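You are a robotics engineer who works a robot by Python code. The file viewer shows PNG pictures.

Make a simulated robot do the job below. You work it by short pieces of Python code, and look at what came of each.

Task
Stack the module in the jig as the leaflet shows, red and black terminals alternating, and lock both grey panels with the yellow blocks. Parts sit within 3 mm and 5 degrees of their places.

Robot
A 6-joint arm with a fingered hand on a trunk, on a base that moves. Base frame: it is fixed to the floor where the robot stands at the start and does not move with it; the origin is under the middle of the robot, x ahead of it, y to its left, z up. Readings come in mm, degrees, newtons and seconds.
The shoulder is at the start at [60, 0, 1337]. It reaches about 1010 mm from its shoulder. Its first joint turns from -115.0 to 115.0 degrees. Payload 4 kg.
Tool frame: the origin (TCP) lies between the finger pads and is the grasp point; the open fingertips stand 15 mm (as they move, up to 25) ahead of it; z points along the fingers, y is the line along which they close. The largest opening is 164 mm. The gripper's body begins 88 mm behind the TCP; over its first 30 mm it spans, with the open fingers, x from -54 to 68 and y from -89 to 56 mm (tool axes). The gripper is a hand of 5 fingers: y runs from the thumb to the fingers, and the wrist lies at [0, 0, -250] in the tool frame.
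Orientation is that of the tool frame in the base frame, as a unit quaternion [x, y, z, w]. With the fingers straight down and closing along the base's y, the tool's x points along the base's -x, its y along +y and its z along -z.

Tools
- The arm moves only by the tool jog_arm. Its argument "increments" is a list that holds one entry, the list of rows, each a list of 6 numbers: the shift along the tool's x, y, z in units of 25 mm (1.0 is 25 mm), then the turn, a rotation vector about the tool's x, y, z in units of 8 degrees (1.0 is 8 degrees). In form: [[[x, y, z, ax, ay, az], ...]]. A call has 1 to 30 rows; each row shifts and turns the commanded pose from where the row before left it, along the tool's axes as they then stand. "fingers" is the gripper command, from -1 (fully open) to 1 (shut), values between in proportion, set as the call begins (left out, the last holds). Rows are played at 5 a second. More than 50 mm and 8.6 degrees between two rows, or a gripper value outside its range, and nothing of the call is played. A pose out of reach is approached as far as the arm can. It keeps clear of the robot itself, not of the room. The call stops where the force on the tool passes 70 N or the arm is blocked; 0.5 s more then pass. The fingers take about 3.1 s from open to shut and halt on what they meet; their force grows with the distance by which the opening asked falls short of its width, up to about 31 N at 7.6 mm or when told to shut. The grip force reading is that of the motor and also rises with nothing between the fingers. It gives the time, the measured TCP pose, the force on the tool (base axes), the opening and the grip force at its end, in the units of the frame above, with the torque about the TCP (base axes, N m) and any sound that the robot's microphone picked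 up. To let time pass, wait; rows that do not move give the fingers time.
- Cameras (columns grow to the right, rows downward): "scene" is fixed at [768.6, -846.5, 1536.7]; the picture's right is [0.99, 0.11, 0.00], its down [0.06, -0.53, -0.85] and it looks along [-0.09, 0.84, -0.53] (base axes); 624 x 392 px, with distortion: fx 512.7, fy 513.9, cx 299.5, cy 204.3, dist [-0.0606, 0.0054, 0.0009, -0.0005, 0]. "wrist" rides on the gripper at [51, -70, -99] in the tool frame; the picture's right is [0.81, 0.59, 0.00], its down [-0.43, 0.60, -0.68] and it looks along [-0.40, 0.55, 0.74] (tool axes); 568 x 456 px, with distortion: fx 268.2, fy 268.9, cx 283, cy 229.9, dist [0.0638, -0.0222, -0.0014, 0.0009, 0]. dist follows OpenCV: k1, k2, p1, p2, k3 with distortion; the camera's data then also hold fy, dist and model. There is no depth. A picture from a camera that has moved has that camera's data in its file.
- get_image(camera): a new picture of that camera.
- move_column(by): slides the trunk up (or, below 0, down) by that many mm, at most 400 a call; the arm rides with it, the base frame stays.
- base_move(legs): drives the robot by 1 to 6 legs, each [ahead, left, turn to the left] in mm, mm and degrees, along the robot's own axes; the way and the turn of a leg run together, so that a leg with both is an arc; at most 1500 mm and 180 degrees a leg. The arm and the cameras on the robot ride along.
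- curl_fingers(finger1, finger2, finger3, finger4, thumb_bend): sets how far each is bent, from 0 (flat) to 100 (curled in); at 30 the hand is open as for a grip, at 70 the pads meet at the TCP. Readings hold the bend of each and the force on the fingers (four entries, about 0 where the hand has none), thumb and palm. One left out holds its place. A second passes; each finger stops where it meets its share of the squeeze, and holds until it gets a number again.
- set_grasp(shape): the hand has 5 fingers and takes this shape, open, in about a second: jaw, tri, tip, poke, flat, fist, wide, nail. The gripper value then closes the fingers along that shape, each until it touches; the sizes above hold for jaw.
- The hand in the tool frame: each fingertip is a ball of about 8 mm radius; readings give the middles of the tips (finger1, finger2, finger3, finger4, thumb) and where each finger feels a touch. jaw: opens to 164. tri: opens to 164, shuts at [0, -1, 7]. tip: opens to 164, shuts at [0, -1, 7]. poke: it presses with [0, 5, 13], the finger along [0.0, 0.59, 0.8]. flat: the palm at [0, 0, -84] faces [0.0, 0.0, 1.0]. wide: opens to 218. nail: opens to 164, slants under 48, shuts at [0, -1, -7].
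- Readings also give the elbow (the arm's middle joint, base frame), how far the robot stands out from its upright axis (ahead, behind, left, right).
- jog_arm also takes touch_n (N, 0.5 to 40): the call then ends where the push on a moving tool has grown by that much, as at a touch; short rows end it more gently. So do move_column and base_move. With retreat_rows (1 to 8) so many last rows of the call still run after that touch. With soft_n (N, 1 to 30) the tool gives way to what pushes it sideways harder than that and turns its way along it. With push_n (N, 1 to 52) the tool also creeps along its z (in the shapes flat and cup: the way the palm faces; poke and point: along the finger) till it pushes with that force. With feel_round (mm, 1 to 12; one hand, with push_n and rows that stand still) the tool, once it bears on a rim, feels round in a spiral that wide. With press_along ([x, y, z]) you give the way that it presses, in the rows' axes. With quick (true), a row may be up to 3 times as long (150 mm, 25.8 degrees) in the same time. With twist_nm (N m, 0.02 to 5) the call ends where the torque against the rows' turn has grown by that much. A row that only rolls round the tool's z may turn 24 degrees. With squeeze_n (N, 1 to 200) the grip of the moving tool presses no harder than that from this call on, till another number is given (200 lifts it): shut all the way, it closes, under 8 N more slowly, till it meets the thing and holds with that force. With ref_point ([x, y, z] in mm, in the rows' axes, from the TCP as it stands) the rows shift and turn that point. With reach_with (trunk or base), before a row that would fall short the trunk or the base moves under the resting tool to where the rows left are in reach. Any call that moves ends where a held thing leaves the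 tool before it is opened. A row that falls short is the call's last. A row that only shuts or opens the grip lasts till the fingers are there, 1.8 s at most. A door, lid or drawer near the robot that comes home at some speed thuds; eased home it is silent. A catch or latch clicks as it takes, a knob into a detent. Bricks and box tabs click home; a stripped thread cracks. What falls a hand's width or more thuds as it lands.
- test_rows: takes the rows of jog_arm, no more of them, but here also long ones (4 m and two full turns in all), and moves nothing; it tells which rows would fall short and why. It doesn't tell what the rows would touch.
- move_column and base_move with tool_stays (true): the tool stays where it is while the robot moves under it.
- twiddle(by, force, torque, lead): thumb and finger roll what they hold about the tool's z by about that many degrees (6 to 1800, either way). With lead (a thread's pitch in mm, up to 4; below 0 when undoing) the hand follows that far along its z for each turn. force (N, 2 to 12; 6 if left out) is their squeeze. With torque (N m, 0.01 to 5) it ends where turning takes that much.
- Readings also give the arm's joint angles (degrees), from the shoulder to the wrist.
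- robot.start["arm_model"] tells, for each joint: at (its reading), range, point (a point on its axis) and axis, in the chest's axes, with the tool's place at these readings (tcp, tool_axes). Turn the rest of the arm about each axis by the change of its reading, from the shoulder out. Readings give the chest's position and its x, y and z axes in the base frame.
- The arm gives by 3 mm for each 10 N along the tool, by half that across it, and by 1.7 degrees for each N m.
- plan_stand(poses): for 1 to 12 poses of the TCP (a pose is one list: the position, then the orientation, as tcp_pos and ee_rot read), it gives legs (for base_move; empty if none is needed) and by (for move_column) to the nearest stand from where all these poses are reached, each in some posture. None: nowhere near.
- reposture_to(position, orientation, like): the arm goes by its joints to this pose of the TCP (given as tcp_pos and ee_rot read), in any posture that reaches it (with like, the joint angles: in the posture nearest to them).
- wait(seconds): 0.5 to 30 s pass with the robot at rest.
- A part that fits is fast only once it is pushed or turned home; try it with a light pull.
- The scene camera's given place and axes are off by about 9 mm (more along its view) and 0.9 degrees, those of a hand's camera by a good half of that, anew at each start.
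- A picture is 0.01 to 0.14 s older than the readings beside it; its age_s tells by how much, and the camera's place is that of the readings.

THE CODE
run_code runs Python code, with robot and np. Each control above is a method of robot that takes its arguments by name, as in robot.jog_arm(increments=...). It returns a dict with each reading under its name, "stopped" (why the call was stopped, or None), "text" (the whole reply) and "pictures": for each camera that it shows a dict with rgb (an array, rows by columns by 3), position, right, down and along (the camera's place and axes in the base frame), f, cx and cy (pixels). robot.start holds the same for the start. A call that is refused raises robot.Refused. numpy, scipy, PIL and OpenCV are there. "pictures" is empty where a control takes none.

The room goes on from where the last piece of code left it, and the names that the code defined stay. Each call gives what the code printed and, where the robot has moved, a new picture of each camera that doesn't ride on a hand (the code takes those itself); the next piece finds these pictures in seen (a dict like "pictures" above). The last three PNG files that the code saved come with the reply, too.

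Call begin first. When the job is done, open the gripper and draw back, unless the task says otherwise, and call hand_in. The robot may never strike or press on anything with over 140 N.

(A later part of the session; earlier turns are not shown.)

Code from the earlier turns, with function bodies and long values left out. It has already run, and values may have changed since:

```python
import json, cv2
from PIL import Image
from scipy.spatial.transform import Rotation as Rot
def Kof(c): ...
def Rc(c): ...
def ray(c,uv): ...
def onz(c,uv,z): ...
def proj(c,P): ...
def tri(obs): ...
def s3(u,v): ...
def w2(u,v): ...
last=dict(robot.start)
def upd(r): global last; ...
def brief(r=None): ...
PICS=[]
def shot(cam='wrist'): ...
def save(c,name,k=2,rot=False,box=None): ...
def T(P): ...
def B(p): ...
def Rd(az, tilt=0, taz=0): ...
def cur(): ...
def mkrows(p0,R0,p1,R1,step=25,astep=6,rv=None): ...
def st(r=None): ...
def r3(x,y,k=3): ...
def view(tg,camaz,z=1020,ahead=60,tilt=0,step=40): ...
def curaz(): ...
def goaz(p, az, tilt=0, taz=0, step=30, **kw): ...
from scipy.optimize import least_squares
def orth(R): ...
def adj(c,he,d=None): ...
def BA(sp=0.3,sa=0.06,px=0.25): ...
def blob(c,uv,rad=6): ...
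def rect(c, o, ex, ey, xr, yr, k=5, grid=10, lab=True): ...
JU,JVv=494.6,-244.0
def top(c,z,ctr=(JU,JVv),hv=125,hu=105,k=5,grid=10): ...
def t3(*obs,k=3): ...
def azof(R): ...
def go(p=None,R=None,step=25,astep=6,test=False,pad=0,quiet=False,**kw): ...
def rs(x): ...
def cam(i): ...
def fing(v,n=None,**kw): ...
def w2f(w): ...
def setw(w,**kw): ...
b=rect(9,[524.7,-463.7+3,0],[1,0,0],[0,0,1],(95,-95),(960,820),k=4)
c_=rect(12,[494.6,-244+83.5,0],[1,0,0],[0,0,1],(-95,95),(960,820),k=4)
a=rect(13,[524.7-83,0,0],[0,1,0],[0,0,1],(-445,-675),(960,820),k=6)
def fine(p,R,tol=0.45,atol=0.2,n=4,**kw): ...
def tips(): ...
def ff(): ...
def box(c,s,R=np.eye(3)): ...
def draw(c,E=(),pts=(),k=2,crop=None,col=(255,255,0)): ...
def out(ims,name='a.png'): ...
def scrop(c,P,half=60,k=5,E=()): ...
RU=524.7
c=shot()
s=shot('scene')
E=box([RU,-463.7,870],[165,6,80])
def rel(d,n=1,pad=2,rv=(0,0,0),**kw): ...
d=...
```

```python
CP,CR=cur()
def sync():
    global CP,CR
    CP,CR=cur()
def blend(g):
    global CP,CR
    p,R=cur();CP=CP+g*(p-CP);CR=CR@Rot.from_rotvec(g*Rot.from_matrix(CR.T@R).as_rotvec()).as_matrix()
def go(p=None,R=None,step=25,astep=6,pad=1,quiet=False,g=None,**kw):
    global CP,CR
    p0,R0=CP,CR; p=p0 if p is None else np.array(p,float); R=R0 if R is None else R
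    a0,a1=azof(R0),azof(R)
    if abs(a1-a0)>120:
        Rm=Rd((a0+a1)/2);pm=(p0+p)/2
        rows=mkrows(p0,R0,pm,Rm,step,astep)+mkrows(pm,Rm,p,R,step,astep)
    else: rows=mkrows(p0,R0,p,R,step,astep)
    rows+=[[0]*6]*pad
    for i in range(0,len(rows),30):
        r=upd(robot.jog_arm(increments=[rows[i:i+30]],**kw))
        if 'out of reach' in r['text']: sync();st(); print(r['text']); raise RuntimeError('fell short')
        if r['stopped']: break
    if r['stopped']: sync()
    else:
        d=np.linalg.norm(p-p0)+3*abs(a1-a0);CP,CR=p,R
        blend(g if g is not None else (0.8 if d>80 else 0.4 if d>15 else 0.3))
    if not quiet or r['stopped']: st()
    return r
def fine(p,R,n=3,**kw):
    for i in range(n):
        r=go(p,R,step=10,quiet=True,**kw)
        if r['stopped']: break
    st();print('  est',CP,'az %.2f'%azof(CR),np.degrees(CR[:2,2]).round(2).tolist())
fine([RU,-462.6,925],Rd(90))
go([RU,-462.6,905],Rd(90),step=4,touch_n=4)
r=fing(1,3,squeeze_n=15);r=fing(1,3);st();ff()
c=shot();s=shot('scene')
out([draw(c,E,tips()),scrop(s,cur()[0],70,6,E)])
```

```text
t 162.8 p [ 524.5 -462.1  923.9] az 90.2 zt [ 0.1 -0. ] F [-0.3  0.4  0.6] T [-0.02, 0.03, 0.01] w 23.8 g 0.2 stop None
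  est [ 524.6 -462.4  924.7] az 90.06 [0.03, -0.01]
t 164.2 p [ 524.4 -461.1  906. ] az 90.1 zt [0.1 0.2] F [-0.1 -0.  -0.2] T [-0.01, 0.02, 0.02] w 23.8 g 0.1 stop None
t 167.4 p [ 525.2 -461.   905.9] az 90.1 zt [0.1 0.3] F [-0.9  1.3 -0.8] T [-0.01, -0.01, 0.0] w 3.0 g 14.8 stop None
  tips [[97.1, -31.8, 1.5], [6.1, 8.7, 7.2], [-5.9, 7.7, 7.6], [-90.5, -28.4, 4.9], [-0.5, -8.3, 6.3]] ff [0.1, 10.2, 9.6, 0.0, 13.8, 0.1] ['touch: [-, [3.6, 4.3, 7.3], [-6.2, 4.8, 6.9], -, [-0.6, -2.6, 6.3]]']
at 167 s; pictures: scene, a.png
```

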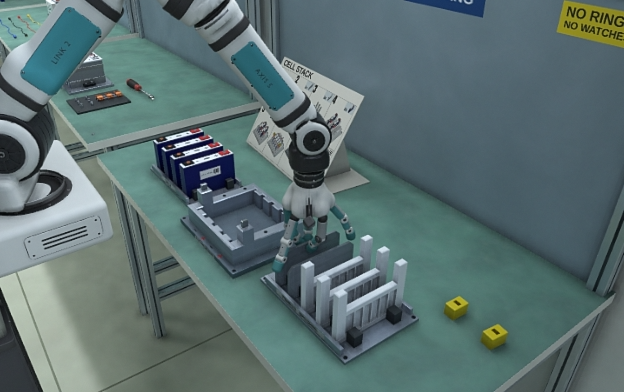

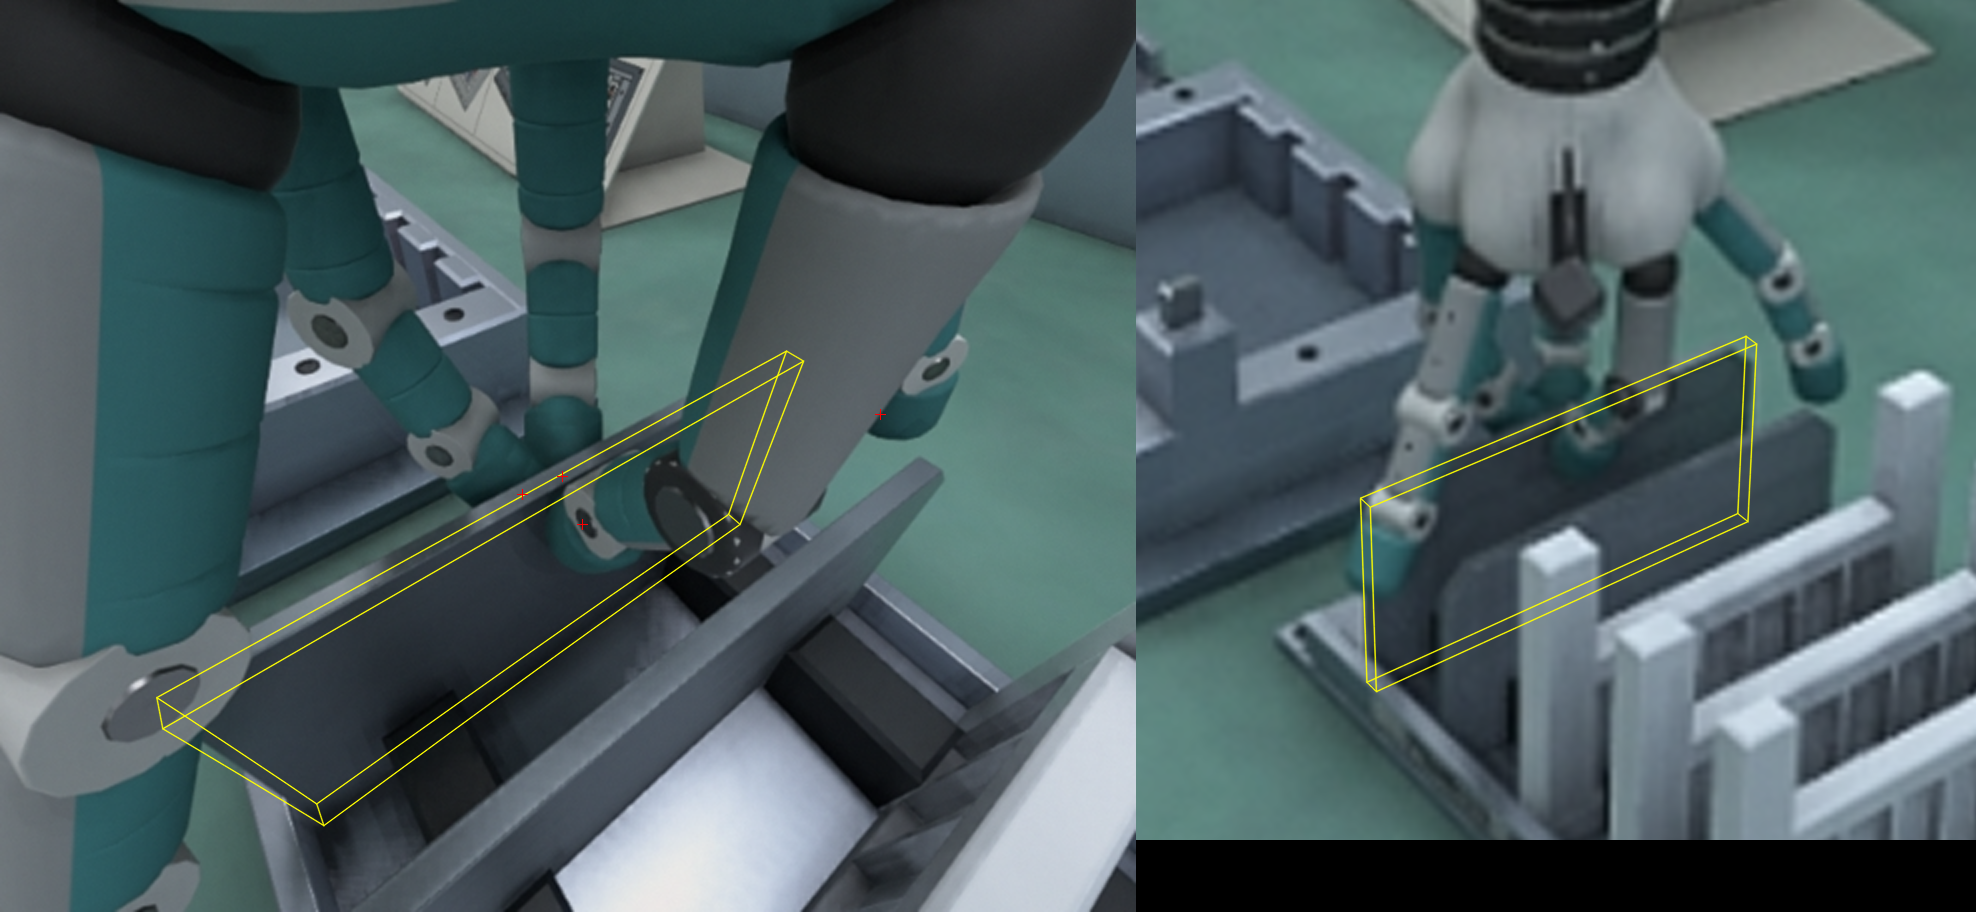

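```python
blend(0.4)
go([RU,-464.3,905.5],Rd(90),step=1.5,pad=2)
go([RU,-464.3,940],Rd(90),step=5,pad=2);ff()
go([RU,-464.3,1000],Rd(90),step=12,pad=3);ff()
def hbox(ctr,size,rv=(0,0,0)):
    p,R=cur();return box(p+R@np.array(ctr,float),size,R@Rot.from_rotvec(np.radians(rv)).as_matrix())
c=shot();s=shot('scene');E=hbox([0,0.5,35.5],[165,6,80])
out([draw(c,E,tips()),scrop(s,cur()[0]-[0,0,20],70,6,E)])
```

```text
t 168.3 p [ 524.6 -462.3  906.8] az 90.1 zt [0.1 0.3] F [-0.2  0.4  0.7] T [0.01, 0.02, 0.02] w 2.9 g 14.6 stop None
t 170.7 p [ 527.  -464.5  939.2] az 90.2 zt [-0.3 -0.2] F [-0.1 -0.1 -2. ] T [0.03, -0.03, 0.0] w 3.2 g 14.5 stop None
  tips [[97.1, -31.8, 1.5], [5.8, 7.8, 5.8], [-7.1, 7.8, 6.8], [-89.5, -28.6, 4.8], [-0.5, -8.3, 6.3]] ff [0.1, 11.4, 9.9, 0.1, 14.7, 0.0] ['touch: [-, [3.6, 4.1, 6.2], [-4.7, 4.1, 7.2], -, [0.0, -2.9, 5.8]]']
t 172.9 p [ 524.8 -465.5 1002.7] az 90.2 zt [-0.3 -0.2] F [ 0.1  0.3 -1.7] T [-0.01, -0.01, 0.01] w 2.8 g 15.8 stop None
  tips [[97.1, -31.8, 1.5], [4.9, 7.7, 5.7], [-7.1, 7.8, 6.8], [-89.5, -28.6, 4.8], [-0.1, -7.9, 7.5]] ff [0.0, 11.4, 9.3, 0.0, 14.8, 0.1] ['touch: [-, [4.7, 4.5, 6.2], [-5.2, 5.0, 7.1], -, [-0.1, -3.8, 6.7]]']
at 173 s; pictures: scene, a.png
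```

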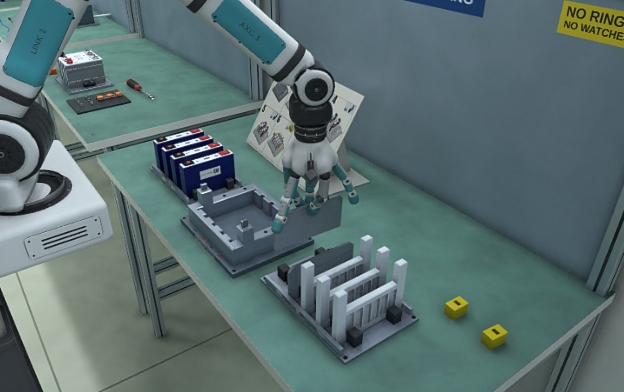

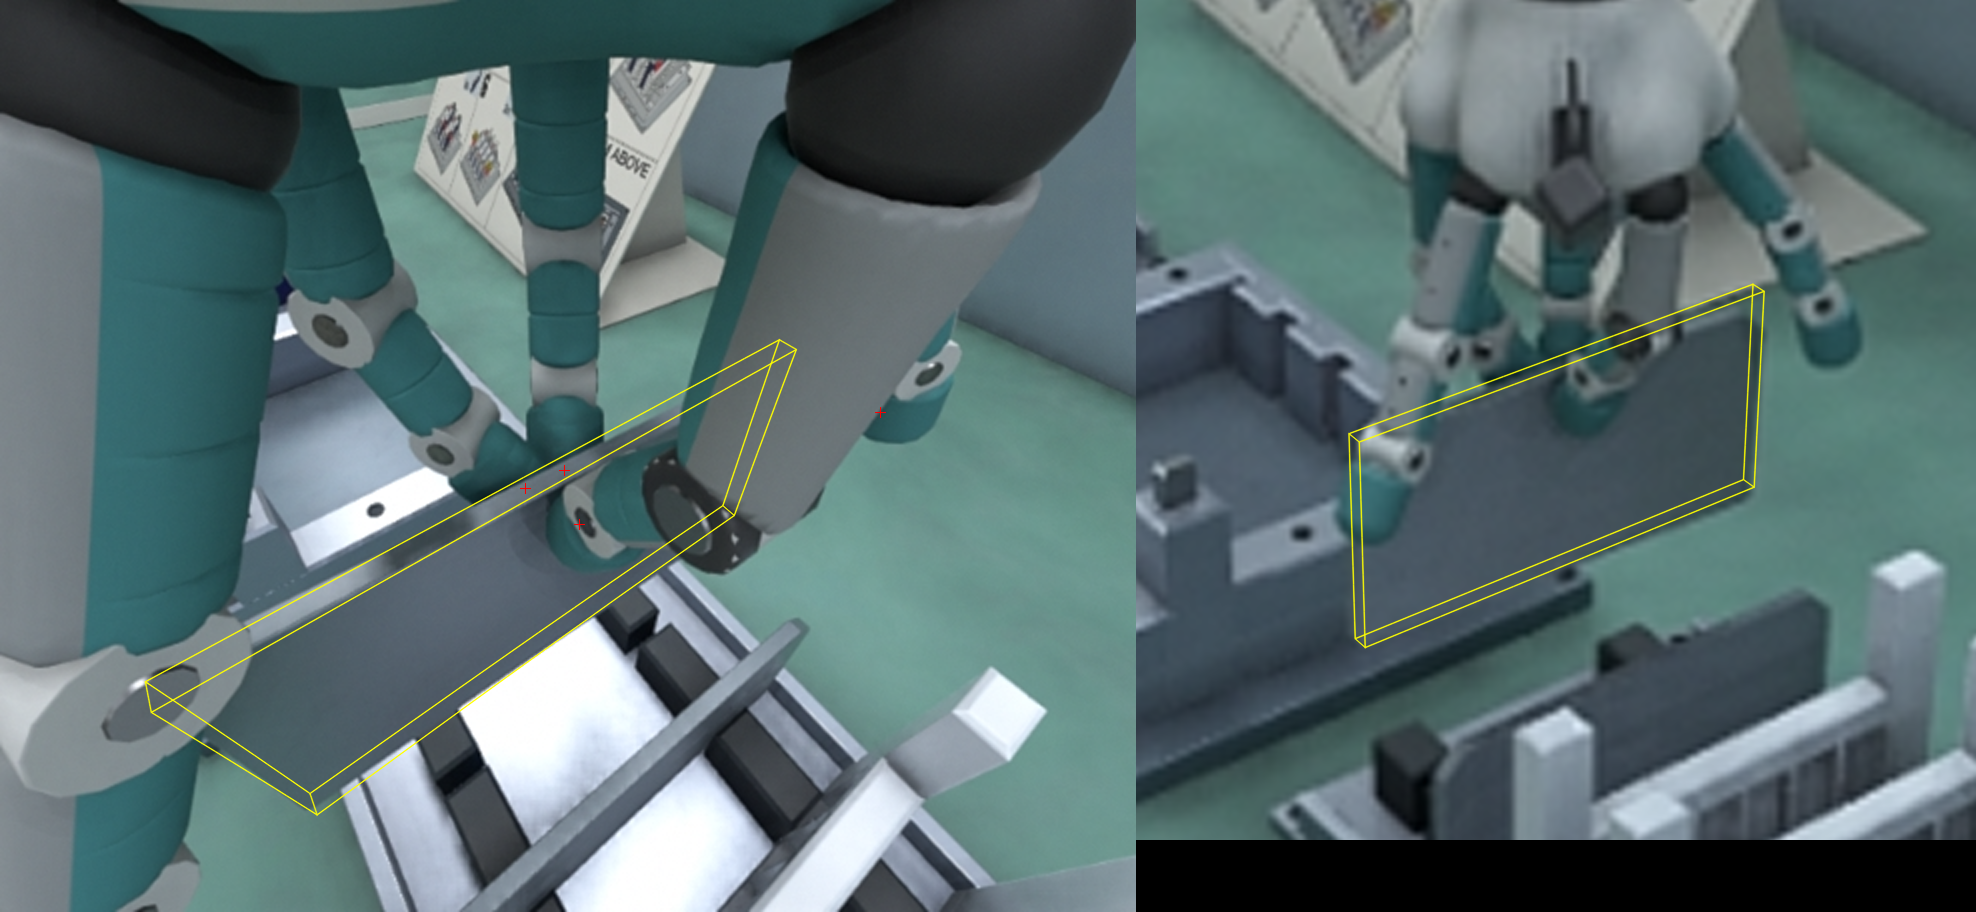

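```python
go([JU,JVv+80-0.5,1015],Rd(90),step=20,pad=3)
fine([JU,JVv+80-0.5,990],Rd(90),n=2)
c=shot();s=shot('scene')
def toolpose(c): 
    # tool pose that belongs to the picture's camera data
    a=adj(c,np.zeros(6));Rct=RCT;R=Rc(a)@Rct.T;return a['position']-R@PCT,R
# camera in the tool frame, averaged over all wrist pictures
ws=[c_ for c_ in PICS if c_['cam']=='wrist']
RCT=Rot.from_matrix([Rot.from_quat(c_['q']).as_matrix().T@orth(Rc(c_)) for c_ in ws]).mean().as_matrix()
PCT=np.mean([Rot.from_quat(c_['q']).as_matrix().T@(c_['position']-c_['tcp']) for c_ in ws],0);print(PCT)
p,R=toolpose(c);print(p,cur()[0])
a=rect(c,p+R@[0,0,-4.5],R[:,0],R[:,1],(90,-50),(20,-20),k=10,grid=5)
b=rect(c,p+R@[0,-2.5,0],R[:,0],R[:,2],(90,-50),(-15,90),k=10,grid=5)
out(np.vstack([a,b]))
out(scrop(s,cur()[0]-[0,0,50],60,8,hbox([0,0.5,35.5],[165,6,80])),'b.png')
```

```text
t 177.9 p [ 495.3 -163.9 1015.8] az 89.6 zt [0.2 0.2] F [-0.  -0.6 -2.7] T [-0.01, -0.0, 0.01] w 3.6 g 15.0 stop None
t 180.1 p [ 493.7 -164.3  990.7] az 90.1 zt [-0.2 -0.3] F [-0.2 -0.1 -2.3] T [-0.03, -0.0, 0.0] w 2.8 g 14.8 stop None
  est [ 494.3 -164.4  990.2] az 90.03 [-0.07, -0.08]
[ 50.5 -69.8 -99. ]
[ 494.  -164.4  990. ] [ 493.7 -164.3  990.7]
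at 180 s; pictures: scene, a.png, b.png
```

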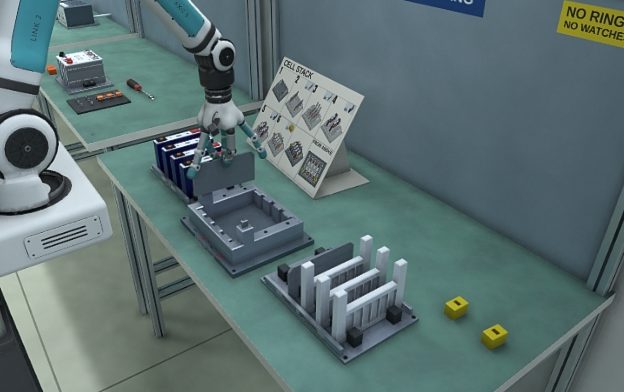

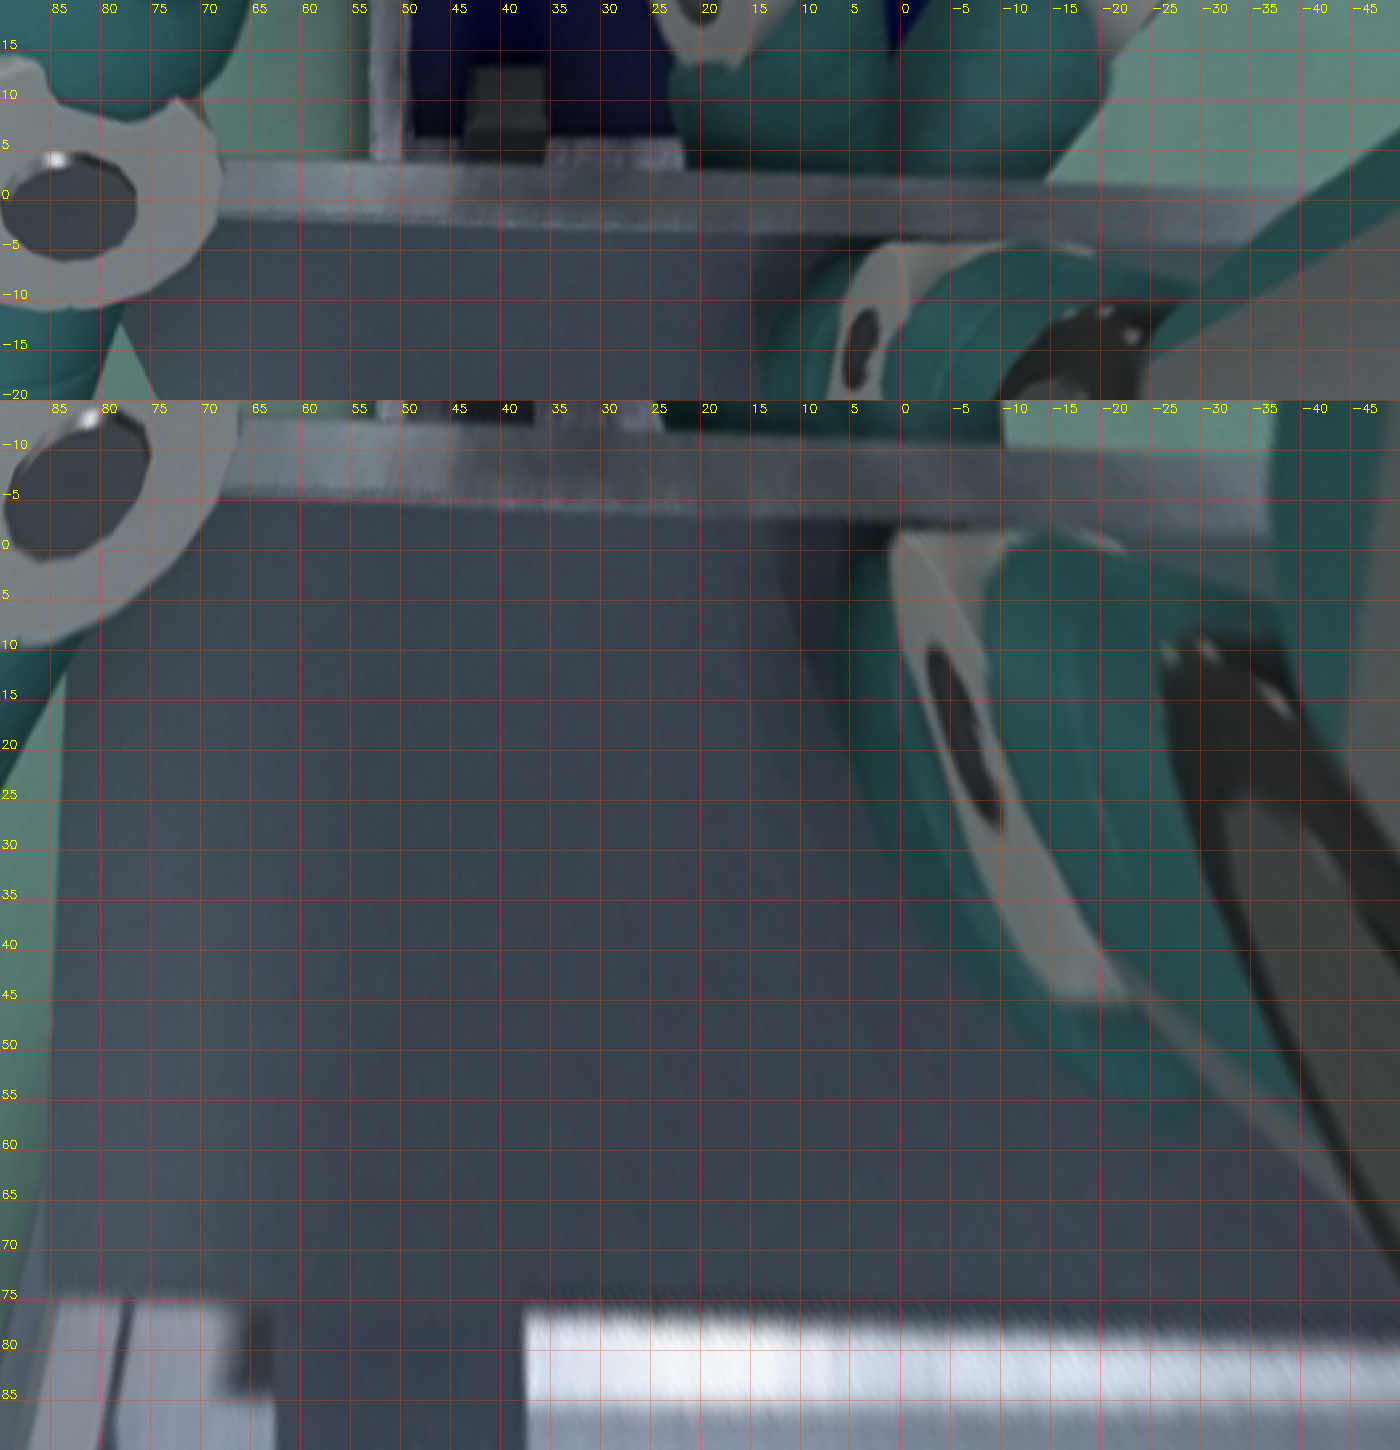

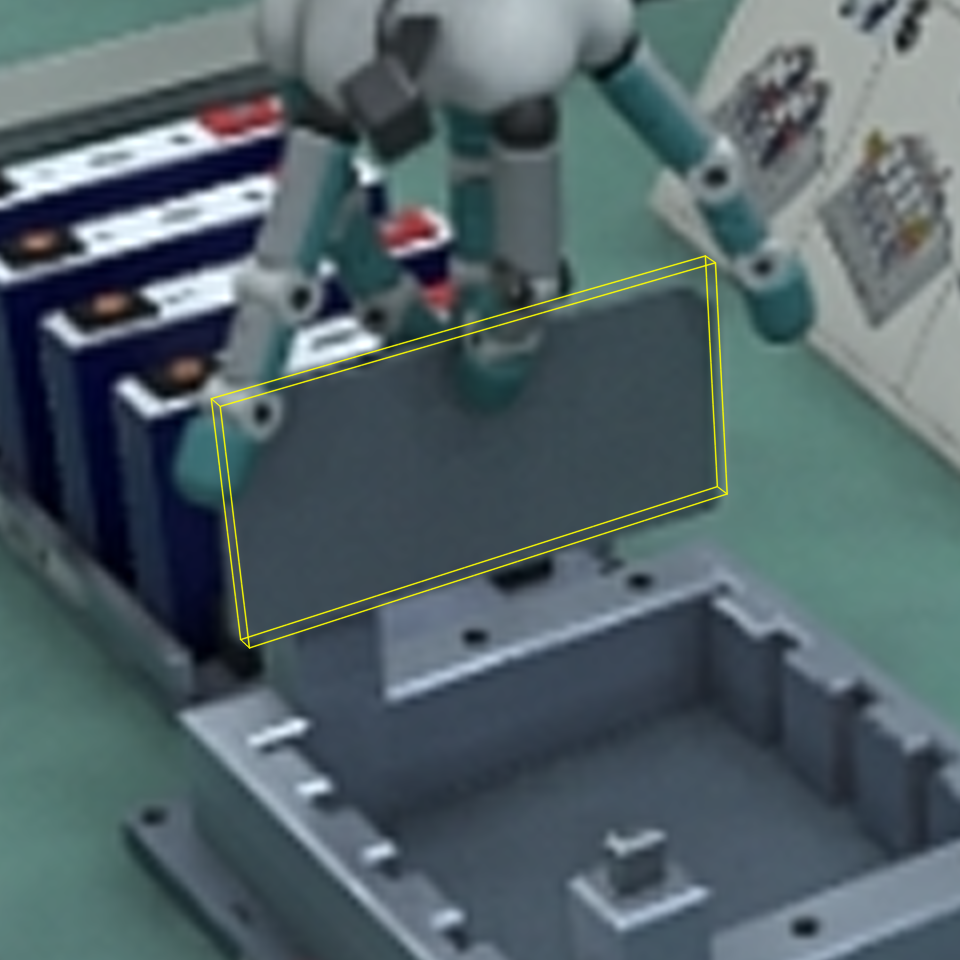

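```python
def capsules(c):
    p,R=c['tool'];out_=[]
    for t,a in zip(c['tips'],np.radians([-18,54,126,198,270])):
        e=np.array([np.cos(a),np.sin(a),0]);r=np.dot(t,e);d=np.array([r-46,t[2]+87]);D=min(np.linalg.norm(d),103.9)
        th=np.arctan2(d[0],d[1])+np.arccos((2500+D*D-54**2)/(100*D));k=np.array([46+50*np.sin(th),-87+50*np.cos(th)])
        P=[e*46+[0,0,-87],e*k[0]+[0,0,k[1]],np.array(t,float)];P=[p+R@x for x in P]
        out_+= [(P[0],P[1],13),(P[1],P[2],11.5)]
    out_.append((p+R@[0,0,-140],p+R@[0,0,-135],45))
    return out_
def occluded(o,P,caps):
    oc=np.zeros(len(P),bool)
    for a,b,r in caps:
        for q in np.linspace(a,b,9):
            d=P-o;L=np.linalg.norm(d,axis=1);d=d/L[:,None];t=np.clip(d@(q-o),0,L)
            oc|=np.linalg.norm(o+d*t[:,None]-q,axis=1)<r
    return oc
def snap():
    c=shot();s=shot('scene')
    for x in (c,s): x['tool']=toolpose(c);x['tips']=np.array(last['fingertips'])
    return c,s
def hit(o,P,boxes):
    oc=np.zeros(len(P),bool)
    for ctr,size,R in boxes:
        a=(o-ctr)@R;b=(P-ctr)@R;d=b-a;h=np.array(size)/2-0.3
        with np.errstate(all='ignore'): t1=(-h-a)/d;t2=(h-a)/d
        lo=np.minimum(t1,t2).max(1);hi=np.maximum(t1,t2).min(1);oc|=(lo<hi)&(lo<1)&(hi>0)
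    return oc
def fitpart(cs,boxes,edges,p0,R0,sig=(2,1,2,2,2,2),piv=(0,0,0),world=[],rng=(5,3,2,2),seg=8):
    # part frame: boxes/edges are given in it; x0 pose p0,R0 ; 6 corrections about piv
    piv=np.array(piv,float)
    def pose(x):
        R=R0@Rot.from_rotvec(np.radians(x[3:])).as_matrix();return p0+R0@(x[:3]+piv)-R@piv,R
    x=np.zeros(6);A=[cam(c) for c in cs];IM=[cv2.GaussianBlur(np.sqrt(c['rgb'].astype('f4')+4),(0,0),0.6) for c in cs]
    for rg in rng:
        p,R=pose(x);M=[]
        for ci,(c,a) in enumerate(zip(cs,A)):
            sc_=a['rgb'].shape[1]==624;caps=capsules(c) if 'tips' in c else []
            for e0,e1 in edges:
                L=np.linalg.norm(e1-e0);n=max(1,int(L/(seg*(2 if sc_ else 1))))
                for j in range(n):
                    Q=e0+(e1-e0)*((j+np.linspace(.15,.85,6))/n)[:,None];W=p+Q@R.T
                    if ((W-a['position'])@a['along']).min()<20: continue
                    if hit(a['position'],W,[(p+R@np.array(b[0],float),b[1],R) for b in boxes]+world).any() or occluded(a['position'],W,caps).any(): continue
                    uv=proj(a,W);H,Wd=a['rgb'].shape[:2]
                    if uv.min()<6 or uv[:,0].max()>Wd-7 or uv[:,1].max()>H-7: continue
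                    t=uv[-1]-uv[0]
                    if np.linalg.norm(t)<1.5: continue
                    t/=np.linalg.norm(t);nn=np.array([-t[1],t[0]]);r_=rg*(0.5 if sc_ else 1);o=np.arange(-r_-.5,r_+.51,.25)
                    S=(uv[:,None,:]+o[None,:,None]*nn).astype('f4');pr=cv2.remap(IM[ci],S[...,0],S[...,1],cv2.INTER_CUBIC).mean(0)
                    g=np.linalg.norm(pr[4:]-pr[:-4],axis=1);oo=o[2:-2]
                    pk=[i for i in range(1,len(g)-1) if g[i]>=g[i-1] and g[i]>g[i+1] and g[i]>0.35]
                    if not pk: continue
                    i=max(pk,key=lambda i:min(g[i],1.5)*np.exp(-.5*(oo[i]/r_*1.5)**2));off=oo[i]+.25*.5*(g[i-1]-g[i+1])/(g[i-1]-2*g[i]+g[i+1])
                    Qm=Q.mean(0);M.append((ci,Qm,proj(a,p+R@Qm)[0]+off*nn,nn))
        CI=np.array([m[0] for m in M]);QQ=np.array([m[1] for m in M]);UV=np.array([m[2] for m in M]);NN=np.array([m[3] for m in M])
        def res(x):
            p,R=pose(x);r=np.zeros(len(M))
            for ci,a in enumerate(A):
                k=CI==ci
                if k.any(): r[k]=((proj(a,p+QQ[k]@R.T)-UV[k])*NN[k]).sum(1)/0.45
            r=np.sign(r)*np.sqrt(np.log1p(r*r))
            return np.r_[r,x/np.array(sig)]
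        s=least_squares(res,x);x=s.x
    sd=np.sqrt(np.diag(np.linalg.inv(s.jac.T@s.jac)));rr=res(x)[:-6]
    print('fit',x.round(2).tolist(),'sd',sd.round(2).tolist(),'n',np.bincount(CI).tolist(),'good',int((abs(rr)<1).sum()))
    return (*pose(x),M)
def showfit(cs,edges,p,R,M,k=2,half=60,ks=7):
    E=[(p+R@a,p+R@b) for a,b in edges];ims=[]
    for ci,c in enumerate(cs):
        sc_=c['rgb'].shape[1]==624;kk=ks if sc_ else k;im=draw(c,E,k=kk);H,Wd=im.shape[:2]
        for m in M:
            if m[0]==ci:
                q=(m[2]+.5)*kk-.5
                if not sc_: q=np.array([Wd-1,H-1])-q
                cv2.circle(im,(int(round(q[0])),int(round(q[1]))),2,(255,0,0),-1)
        if sc_:
            uv=proj(cam(c),np.mean([e[0]+e[1] for e in E],0)/2)[0];x=int(np.clip(uv[0],half,624-half));y=int(np.clip(uv[1],half,392-half));im=im[(y-half)*kk:(y+half)*kk,(x-half)*kk:(x+half)*kk]
        else: im=im[60*kk:,30*kk:480*kk]
        ims.append(im)
    out(ims)
def prism(poly,t):
    E=[]
    for y in (-t/2,t/2):
        for i in range(len(poly)):
            a,b=poly[i],poly[(i+1)%len(poly)];E.append((np.array([a[0],y,a[1]]),np.array([b[0],y,b[1]])))
    if t>10: E+=[(np.array([a[0],-t/2,a[1]]),np.array([a[0],t/2,a[1]])) for a in poly]
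    return E
# part frames: origin at the middle of the bottom face, z downward (as the tool's), x along the length
PAN=dict(boxes=[((0,0,-35),(165,6,70)),((0,0,-40),(145,6,80))],edges=prism([(-82.5,0),(82.5,0),(82.5,-70),(72.5,-80),(-72.5,-80),(-82.5,-70)],6),L=165)
def held(part,off,rv=(0,0,0),cs=None,sig=(2,.7,2,2,2,2),show=True,**kw):
    global HP,HR
    cs=cs or snap();p,R=cs[0]['tool'];R0=R@Rot.from_rotvec(np.radians(rv)).as_matrix()
    pp,RR,M=fitpart(cs,part['boxes'],part['edges'],p+R@np.array(off,float),R0,sig=sig,piv=(0,0,7-off[2]),**kw)
    HP,HR=R.T@(pp-p),R.T@RR
    print('in hand',HP.round(2).tolist(),np.degrees(Rot.from_matrix(HR).as_rotvec()).round(2).tolist(),' ends rel. jig',[(pp+RR@[x*part['L']/2,0,0]-[JU,JVv,0]).round(1).tolist() for x in (-1,1)])
    if show: showfit(cs,part['edges'],pp,RR,M)
    return cs
def hrv(): return np.degrees(Rot.from_matrix(HR).as_rotvec())
cs=held(PAN,[2.7,0,76.5],(0,2.3,0))
```

```text
fit [0.47, -0.17, -0.26, -0.1, -0.05, -0.07] sd [0.3, 0.28, 0.4, 0.13, 0.26, 0.16] n [32, 22] good 52
in hand [3.1, -0.05, 76.22] [-0.1, 2.25, -0.07]  ends rel. jig [[78.4, 79.6, 910.1], [-86.5, 78.9, 917.4]]
at 180 s; pictures: a.png
```

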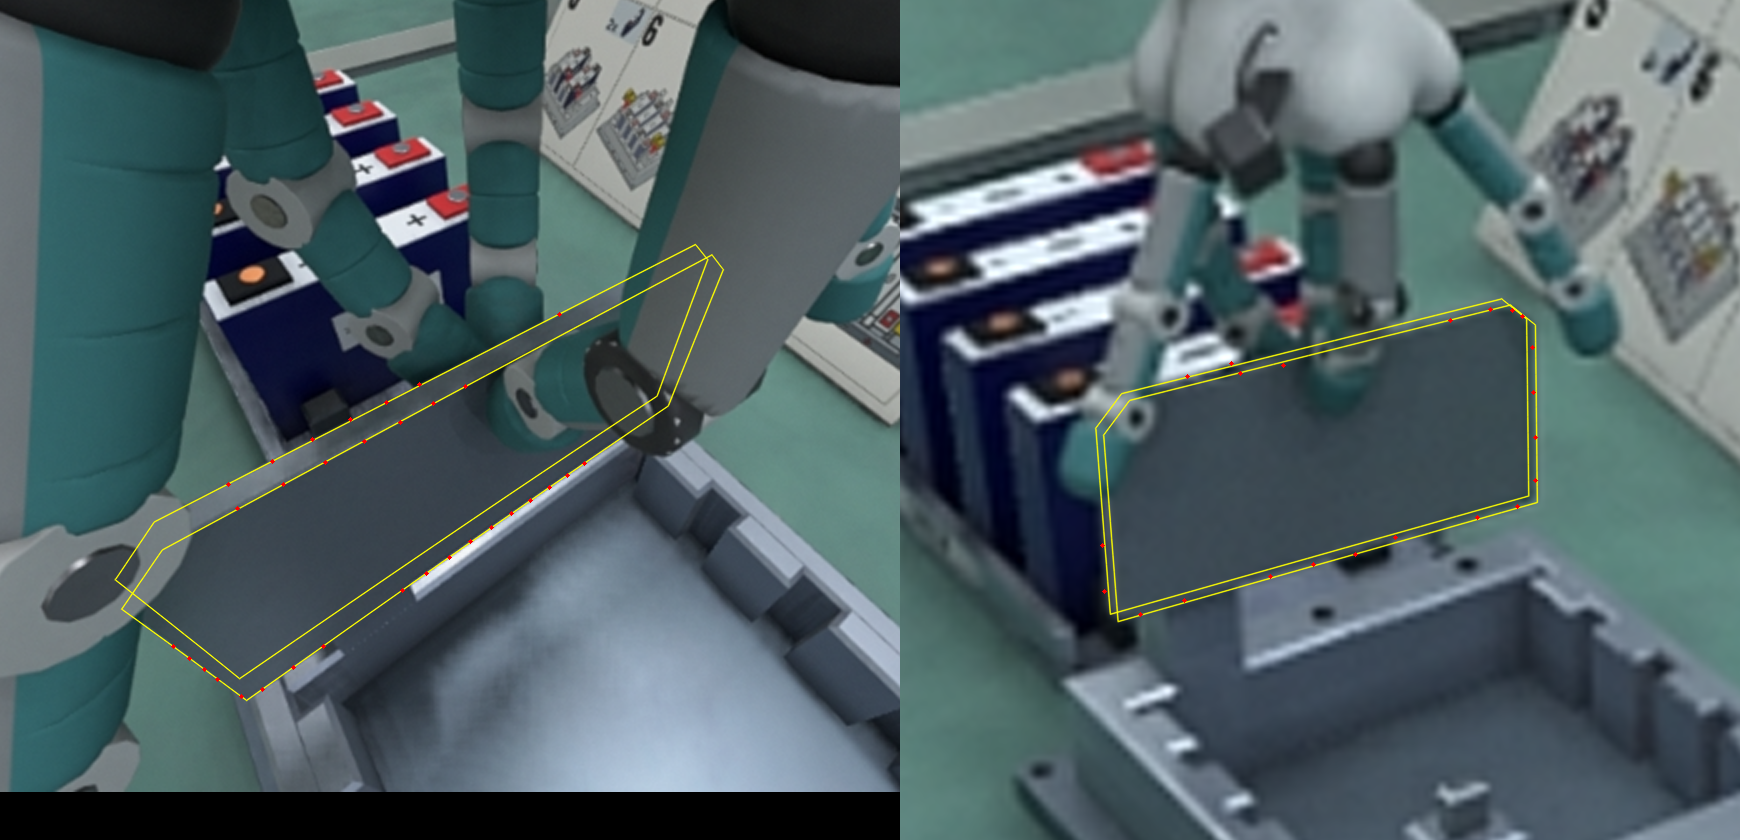

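```python
def tp(pp,az):
    R=Rd(az)@HR.T;return np.array(pp,float)-R@HP,R
go(*tp([JU,JVv+79.7,912],90),step=3,astep=1,touch_n=4)
go(*tp([JU,JVv+79.7,884],90),step=4,touch_n=3,pad=2)
cs=held(PAN,HP,hrv())
```

```text
t 181.4 p [ 493.7 -165.2  986.9] az 90.1 zt [ 2.2 -0.1] F [-0.1 -0.  -1.3] T [-0.03, -0.0, -0.03] w 2.8 g 15.2 stop None
t 183.7 p [ 496.1 -165.   959.5] az 90.1 zt [ 2.2 -0.1] F [-0.   0.4 -2.4] T [0.01, -0.01, 0.0] w 3.5 g 15.2 stop None
fit [-0.62, -0.27, -0.72, 0.3, 0.7, -0.34] sd [0.3, 0.31, 0.41, 0.17, 0.26, 0.26] n [25, 23] good 47
in hand [3.29, -0.69, 75.49] [0.19, 2.95, -0.41]  ends rel. jig [[82.3, 78.0, 884.3], [-82.7, 76.5, 886.4]]
at 184 s; pictures: scene, a.png
```

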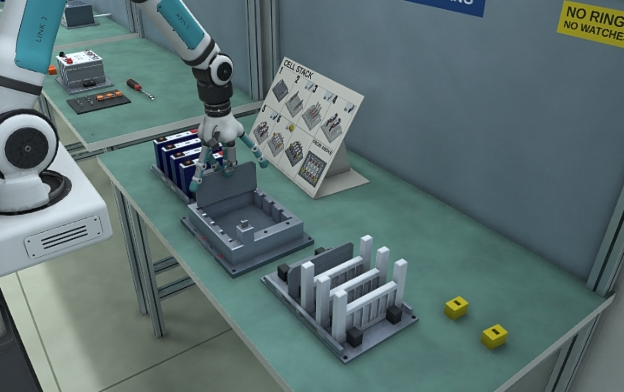

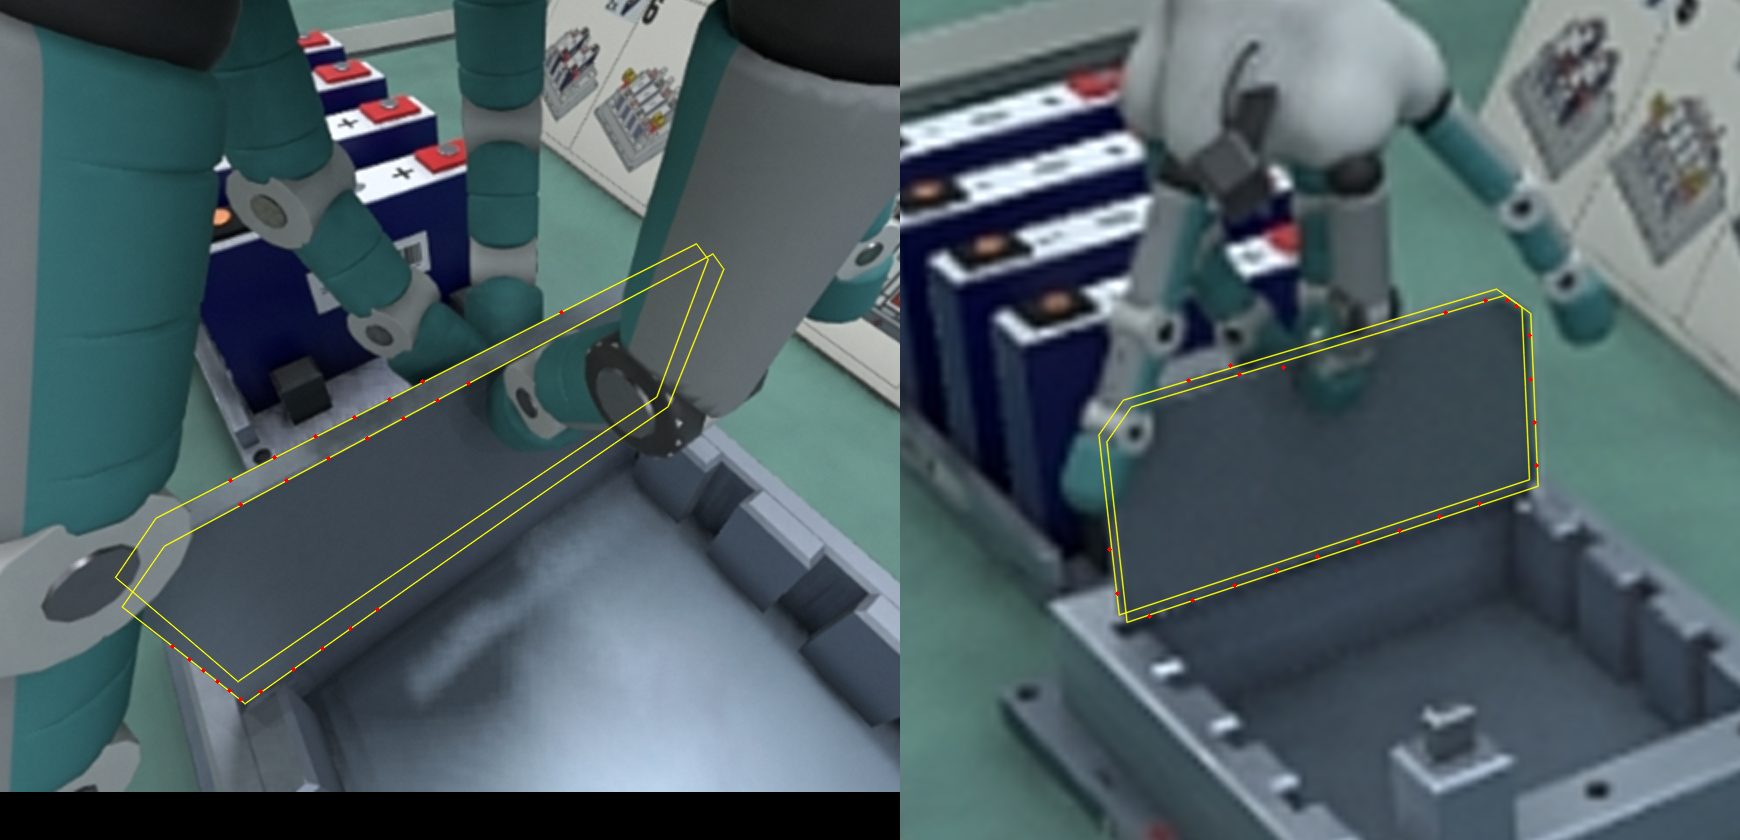

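```python
HP=(HP+[3.1,-0.05,76.22])/2;HR=Rot.from_rotvec(np.radians([0,2.7,-0.2])).as_matrix()
def pe():
    p,R=cur();print('   part bottom rel jig',(p+R@HP-[JU,JVv,0]).round(1),'est',(CP+CR@HP-[JU,JVv,0]).round(1))
blend(0.3)
go(*tp([JU,JVv+80.3,883],90),step=2,pad=2);pe()
r=go(*tp([JU,JVv+80.3,866],90),step=2,touch_n=3,pad=2);pe()
cs=held(PAN,HP,hrv())
```

```text
t 185.0 p [ 494.4 -161.9  959.2] az 89.6 zt [ 2.7 -0.2] F [ 0.  -0.6 -2.2] T [-0.01, 0.01, 0.0] w 3.5 g 14.7 stop None
   part bottom rel jig [  0.3  81.5 883.3] est [  0.1  80.7 883.1]
t 187.7 p [ 493.6 -162.4  943.3] az 89.6 zt [ 2.7 -0.2] F [ 0.2  0.4 -1.8] T [-0.01, 0.01, 0.0] w 3.5 g 14.6 stop None
   part bottom rel jig [ -0.6  81.  867.4] est [ -0.2  80.6 866.6]
fit [0.12, -0.59, -1.06, 0.32, -0.71, -0.1] sd [0.35, 0.3, 0.42, 0.14, 0.33, 0.2] n [33, 26] good 53
in hand [2.4, -1.33, 74.83] [0.31, 1.99, -0.31]  ends rel. jig [[81.4, 79.6, 868.6], [-83.6, 79.6, 866.1]]
at 188 s; pictures: scene, a.png
```

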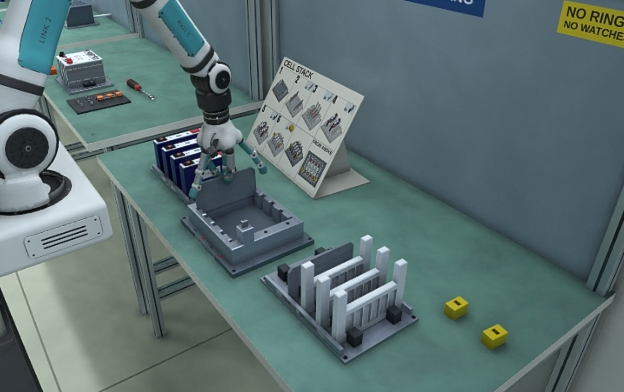

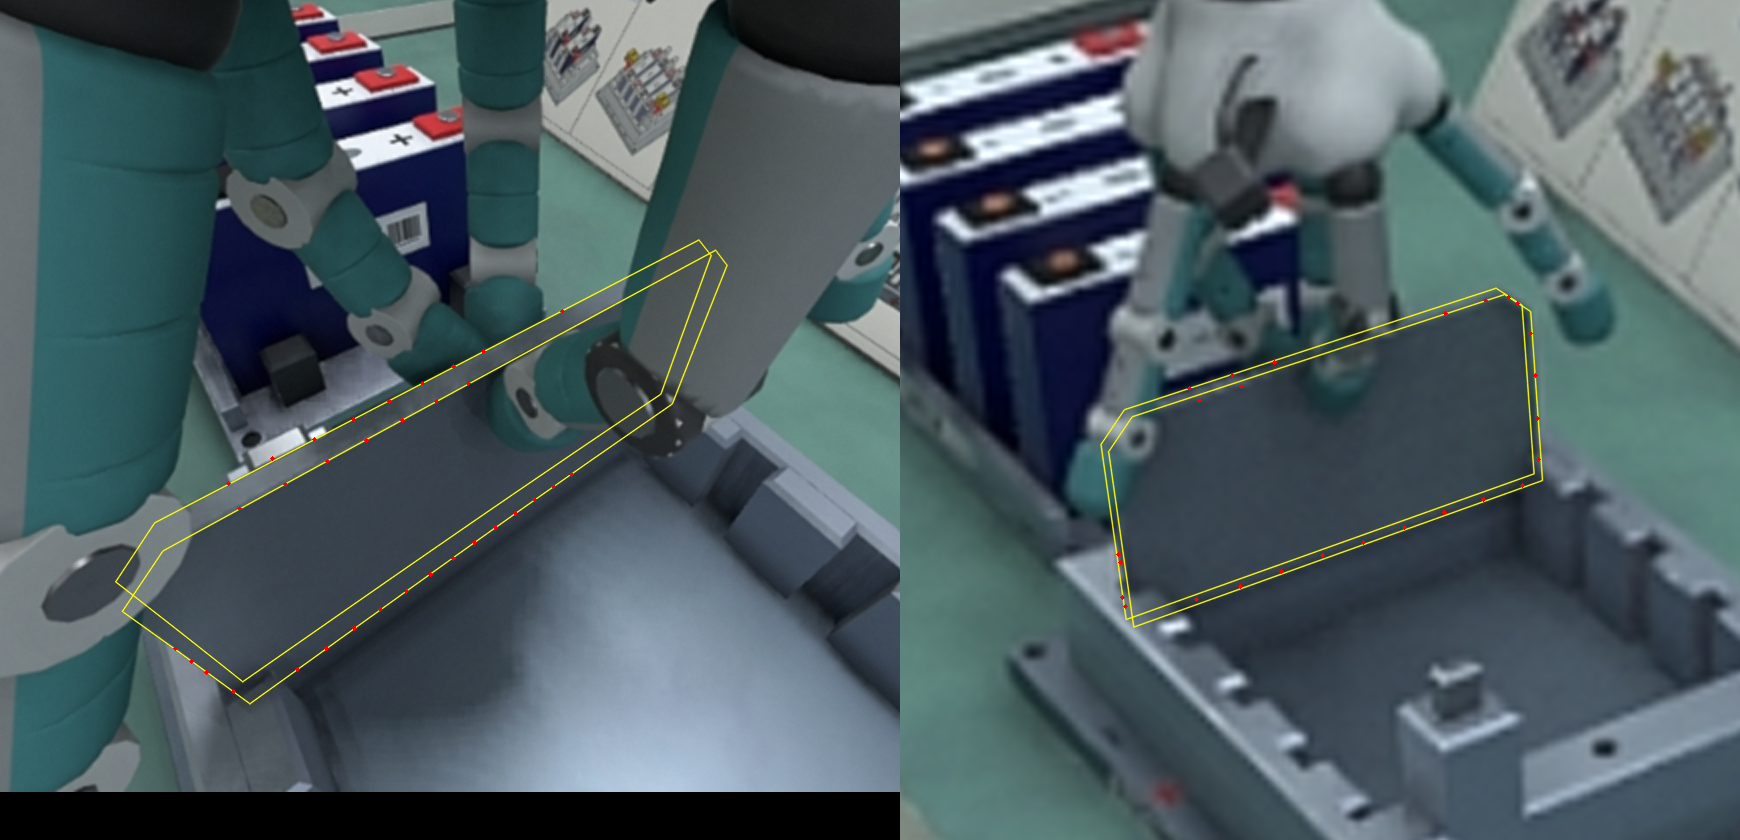

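```python
HP=np.array([2.9,-0.5,75.6]);HR=Rot.from_rotvec(np.radians([0,2.3,-0.2])).as_matrix()
r=go(*tp([JU,JVv+80.2,845],90),step=3,touch_n=4,pad=1);pe()
if not r['stopped']:
    r=go(*tp([JU,JVv+80.2,832],90),step=1.2,touch_n=3,pad=2);pe()
upd(robot.wait(seconds=0.5));st();ff()
```

```text
t 190.0 p [ 494.3 -161.6  919.2] az 89.6 zt [2.4 0.1] F [-0.  -0.6 -1.9] T [0.02, 0.01, 0.01] w 3.7 g 15.7 stop None
   part bottom rel jig [ -0.1  82.  843.5] est [ -0.   80.9 844.4]
t 192.9 p [ 494.9 -163.9  911.2] az 90.1 zt [2.3 0.1] F [ 0.3 -0.3 -0.6] T [0.03, 0.02, 0.01] w 3.6 g 14.9 stop stopped in row 12: the force on the tool changed by as much as was asked; the commanded pose now lies on the row's line, as far along as the tool got
   part bottom rel jig [  0.4  79.8 835.5] est [  0.4  79.8 835.5]
t 193.4 p [ 494.9 -163.9  911.1] az 90.1 zt [2.3 0.1] F [ 0.1 -0.1 -1.1] T [0.02, -0.03, 0.01] w 3.6 g 14.8 stop None
  tips [[97.1, -31.8, 1.5], [5.6, 8.4, 6.1], [-7.1, 7.8, 6.8], [-89.5, -28.6, 4.8], [-0.4, -8.4, 6.1]] ff [0.1, 11.8, 9.3, 0.0, 15.2, 0.0] ['touch: [-, [4.3, 4.2, 6.4], [-4.6, 3.5, 7.6], -, [-0.2, -3.0, 6.0]]']
at 193 s; pictures: scene
```

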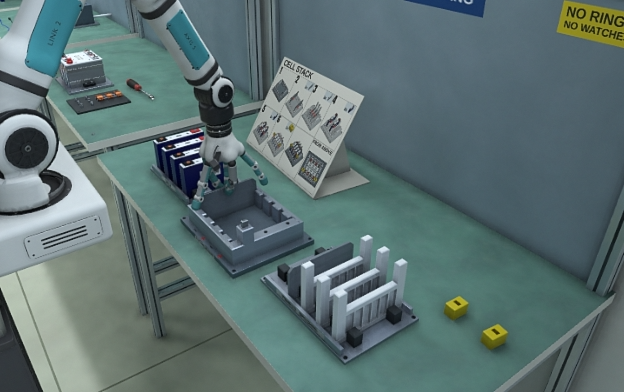

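```python
setw(18);st();ff()
go(CP+[0,0,35],step=6,touch_n=4)
go([JU,-200,1020],Rd(90),step=25)
setw(24)
go([RU,-480,1020],Rd(-90),step=30,astep=8)
go([RU,-509.3,930],Rd(-90),step=15,touch_n=5)
fine([RU,-509.3,926],Rd(-90));ff();print(last['joint angles'])
cs=snap()
pp,RR,M=fitpart(cs,PAN['boxes'],PAN['edges'],np.array([RU,-509.3,830]),Rd(-90),sig=(2,2,1,2,.3,1));print(pp,pp+RR@[0,0,-70])
showfit(cs,PAN['edges'],pp,RR,M,half=70,ks=6)
```

```text
t 195.4 p [ 494.9 -163.9  911.4] az 90.1 zt [2.3 0.1] F [-1.5  0.5 -0.2] T [-0.01, -0.02, -0.03] w 17.7 g 0.0 stop None
  tips [[113.4, -37.3, -11.1], [10.9, 14.2, 7.5], [-9.9, 13.5, 5.1], [-112.3, -36.1, -10.6], [-0.3, -16.8, 7.0]] ff [0.0, 0.0, 0.0, 0.1, 0.2, 0.0] []
t 197.2 p [ 494.1 -162.5  945.6] az 90.1 zt [2.4 0.2] F [-0.5  0.2 -0.2] T [0.02, 0.02, -0.04] w 17.7 g 0.0 stop None
t 198.6 p [ 494.7 -198.1 1020.4] az 90.1 zt [0.  0.1] F [ 0.5 -1.1 -0.1] T [0.01, 0.02, 0.03] w 17.7 g 0.1 stop None
t 205.4 p [ 524.6 -482.7 1020.7] az -89.7 zt [0.  0.1] F [ 0.8 -0.8 -0.6] T [-0.05, -0.01, -0.02] w 23.4 g 0.1 stop None
t 209.6 p [ 523.8 -509.8  928.9] az -90.2 zt [-0.1  0.1] F [-0.1  0.1 -0.5] T [0.01, 0.0, -0.03] w 23.4 g 0.0 stop None
t 211.6 p [ 525.5 -508.8  926.9] az -90.2 zt [-0.1 -0.3] F [ 0.5 -0.5 -0.2] T [-0.02, 0.03, 0.0] w 23.4 g 0.1 stop None
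  est [ 524.9 -509.1  926.3] az -90.05 [-0.04, -0.1]
  tips [[113.4, -37.3, -11.1], [12.6, 15.9, 6.7], [-12.1, 15.5, 5.2], [-112.3, -36.1, -10.6], [-0.1, -20.7, 7.1]] ff [0.0, 0.0, 0.0, 0.0, 0.0, 0.0] []
[28.0, 35.1, 0.0, 105.3, -0.4, 39.5, 62.7]
fit [1.54, 0.56, 1.19, -0.16, 0.0, 0.05] sd [0.12, 0.17, 0.32, 0.13, 0.18, 0.12] n [43, 16] good 56
[ 526.2 -509.9  828.8] [ 526.2 -509.7  898.8]
at 212 s; pictures: scene, a.png
```

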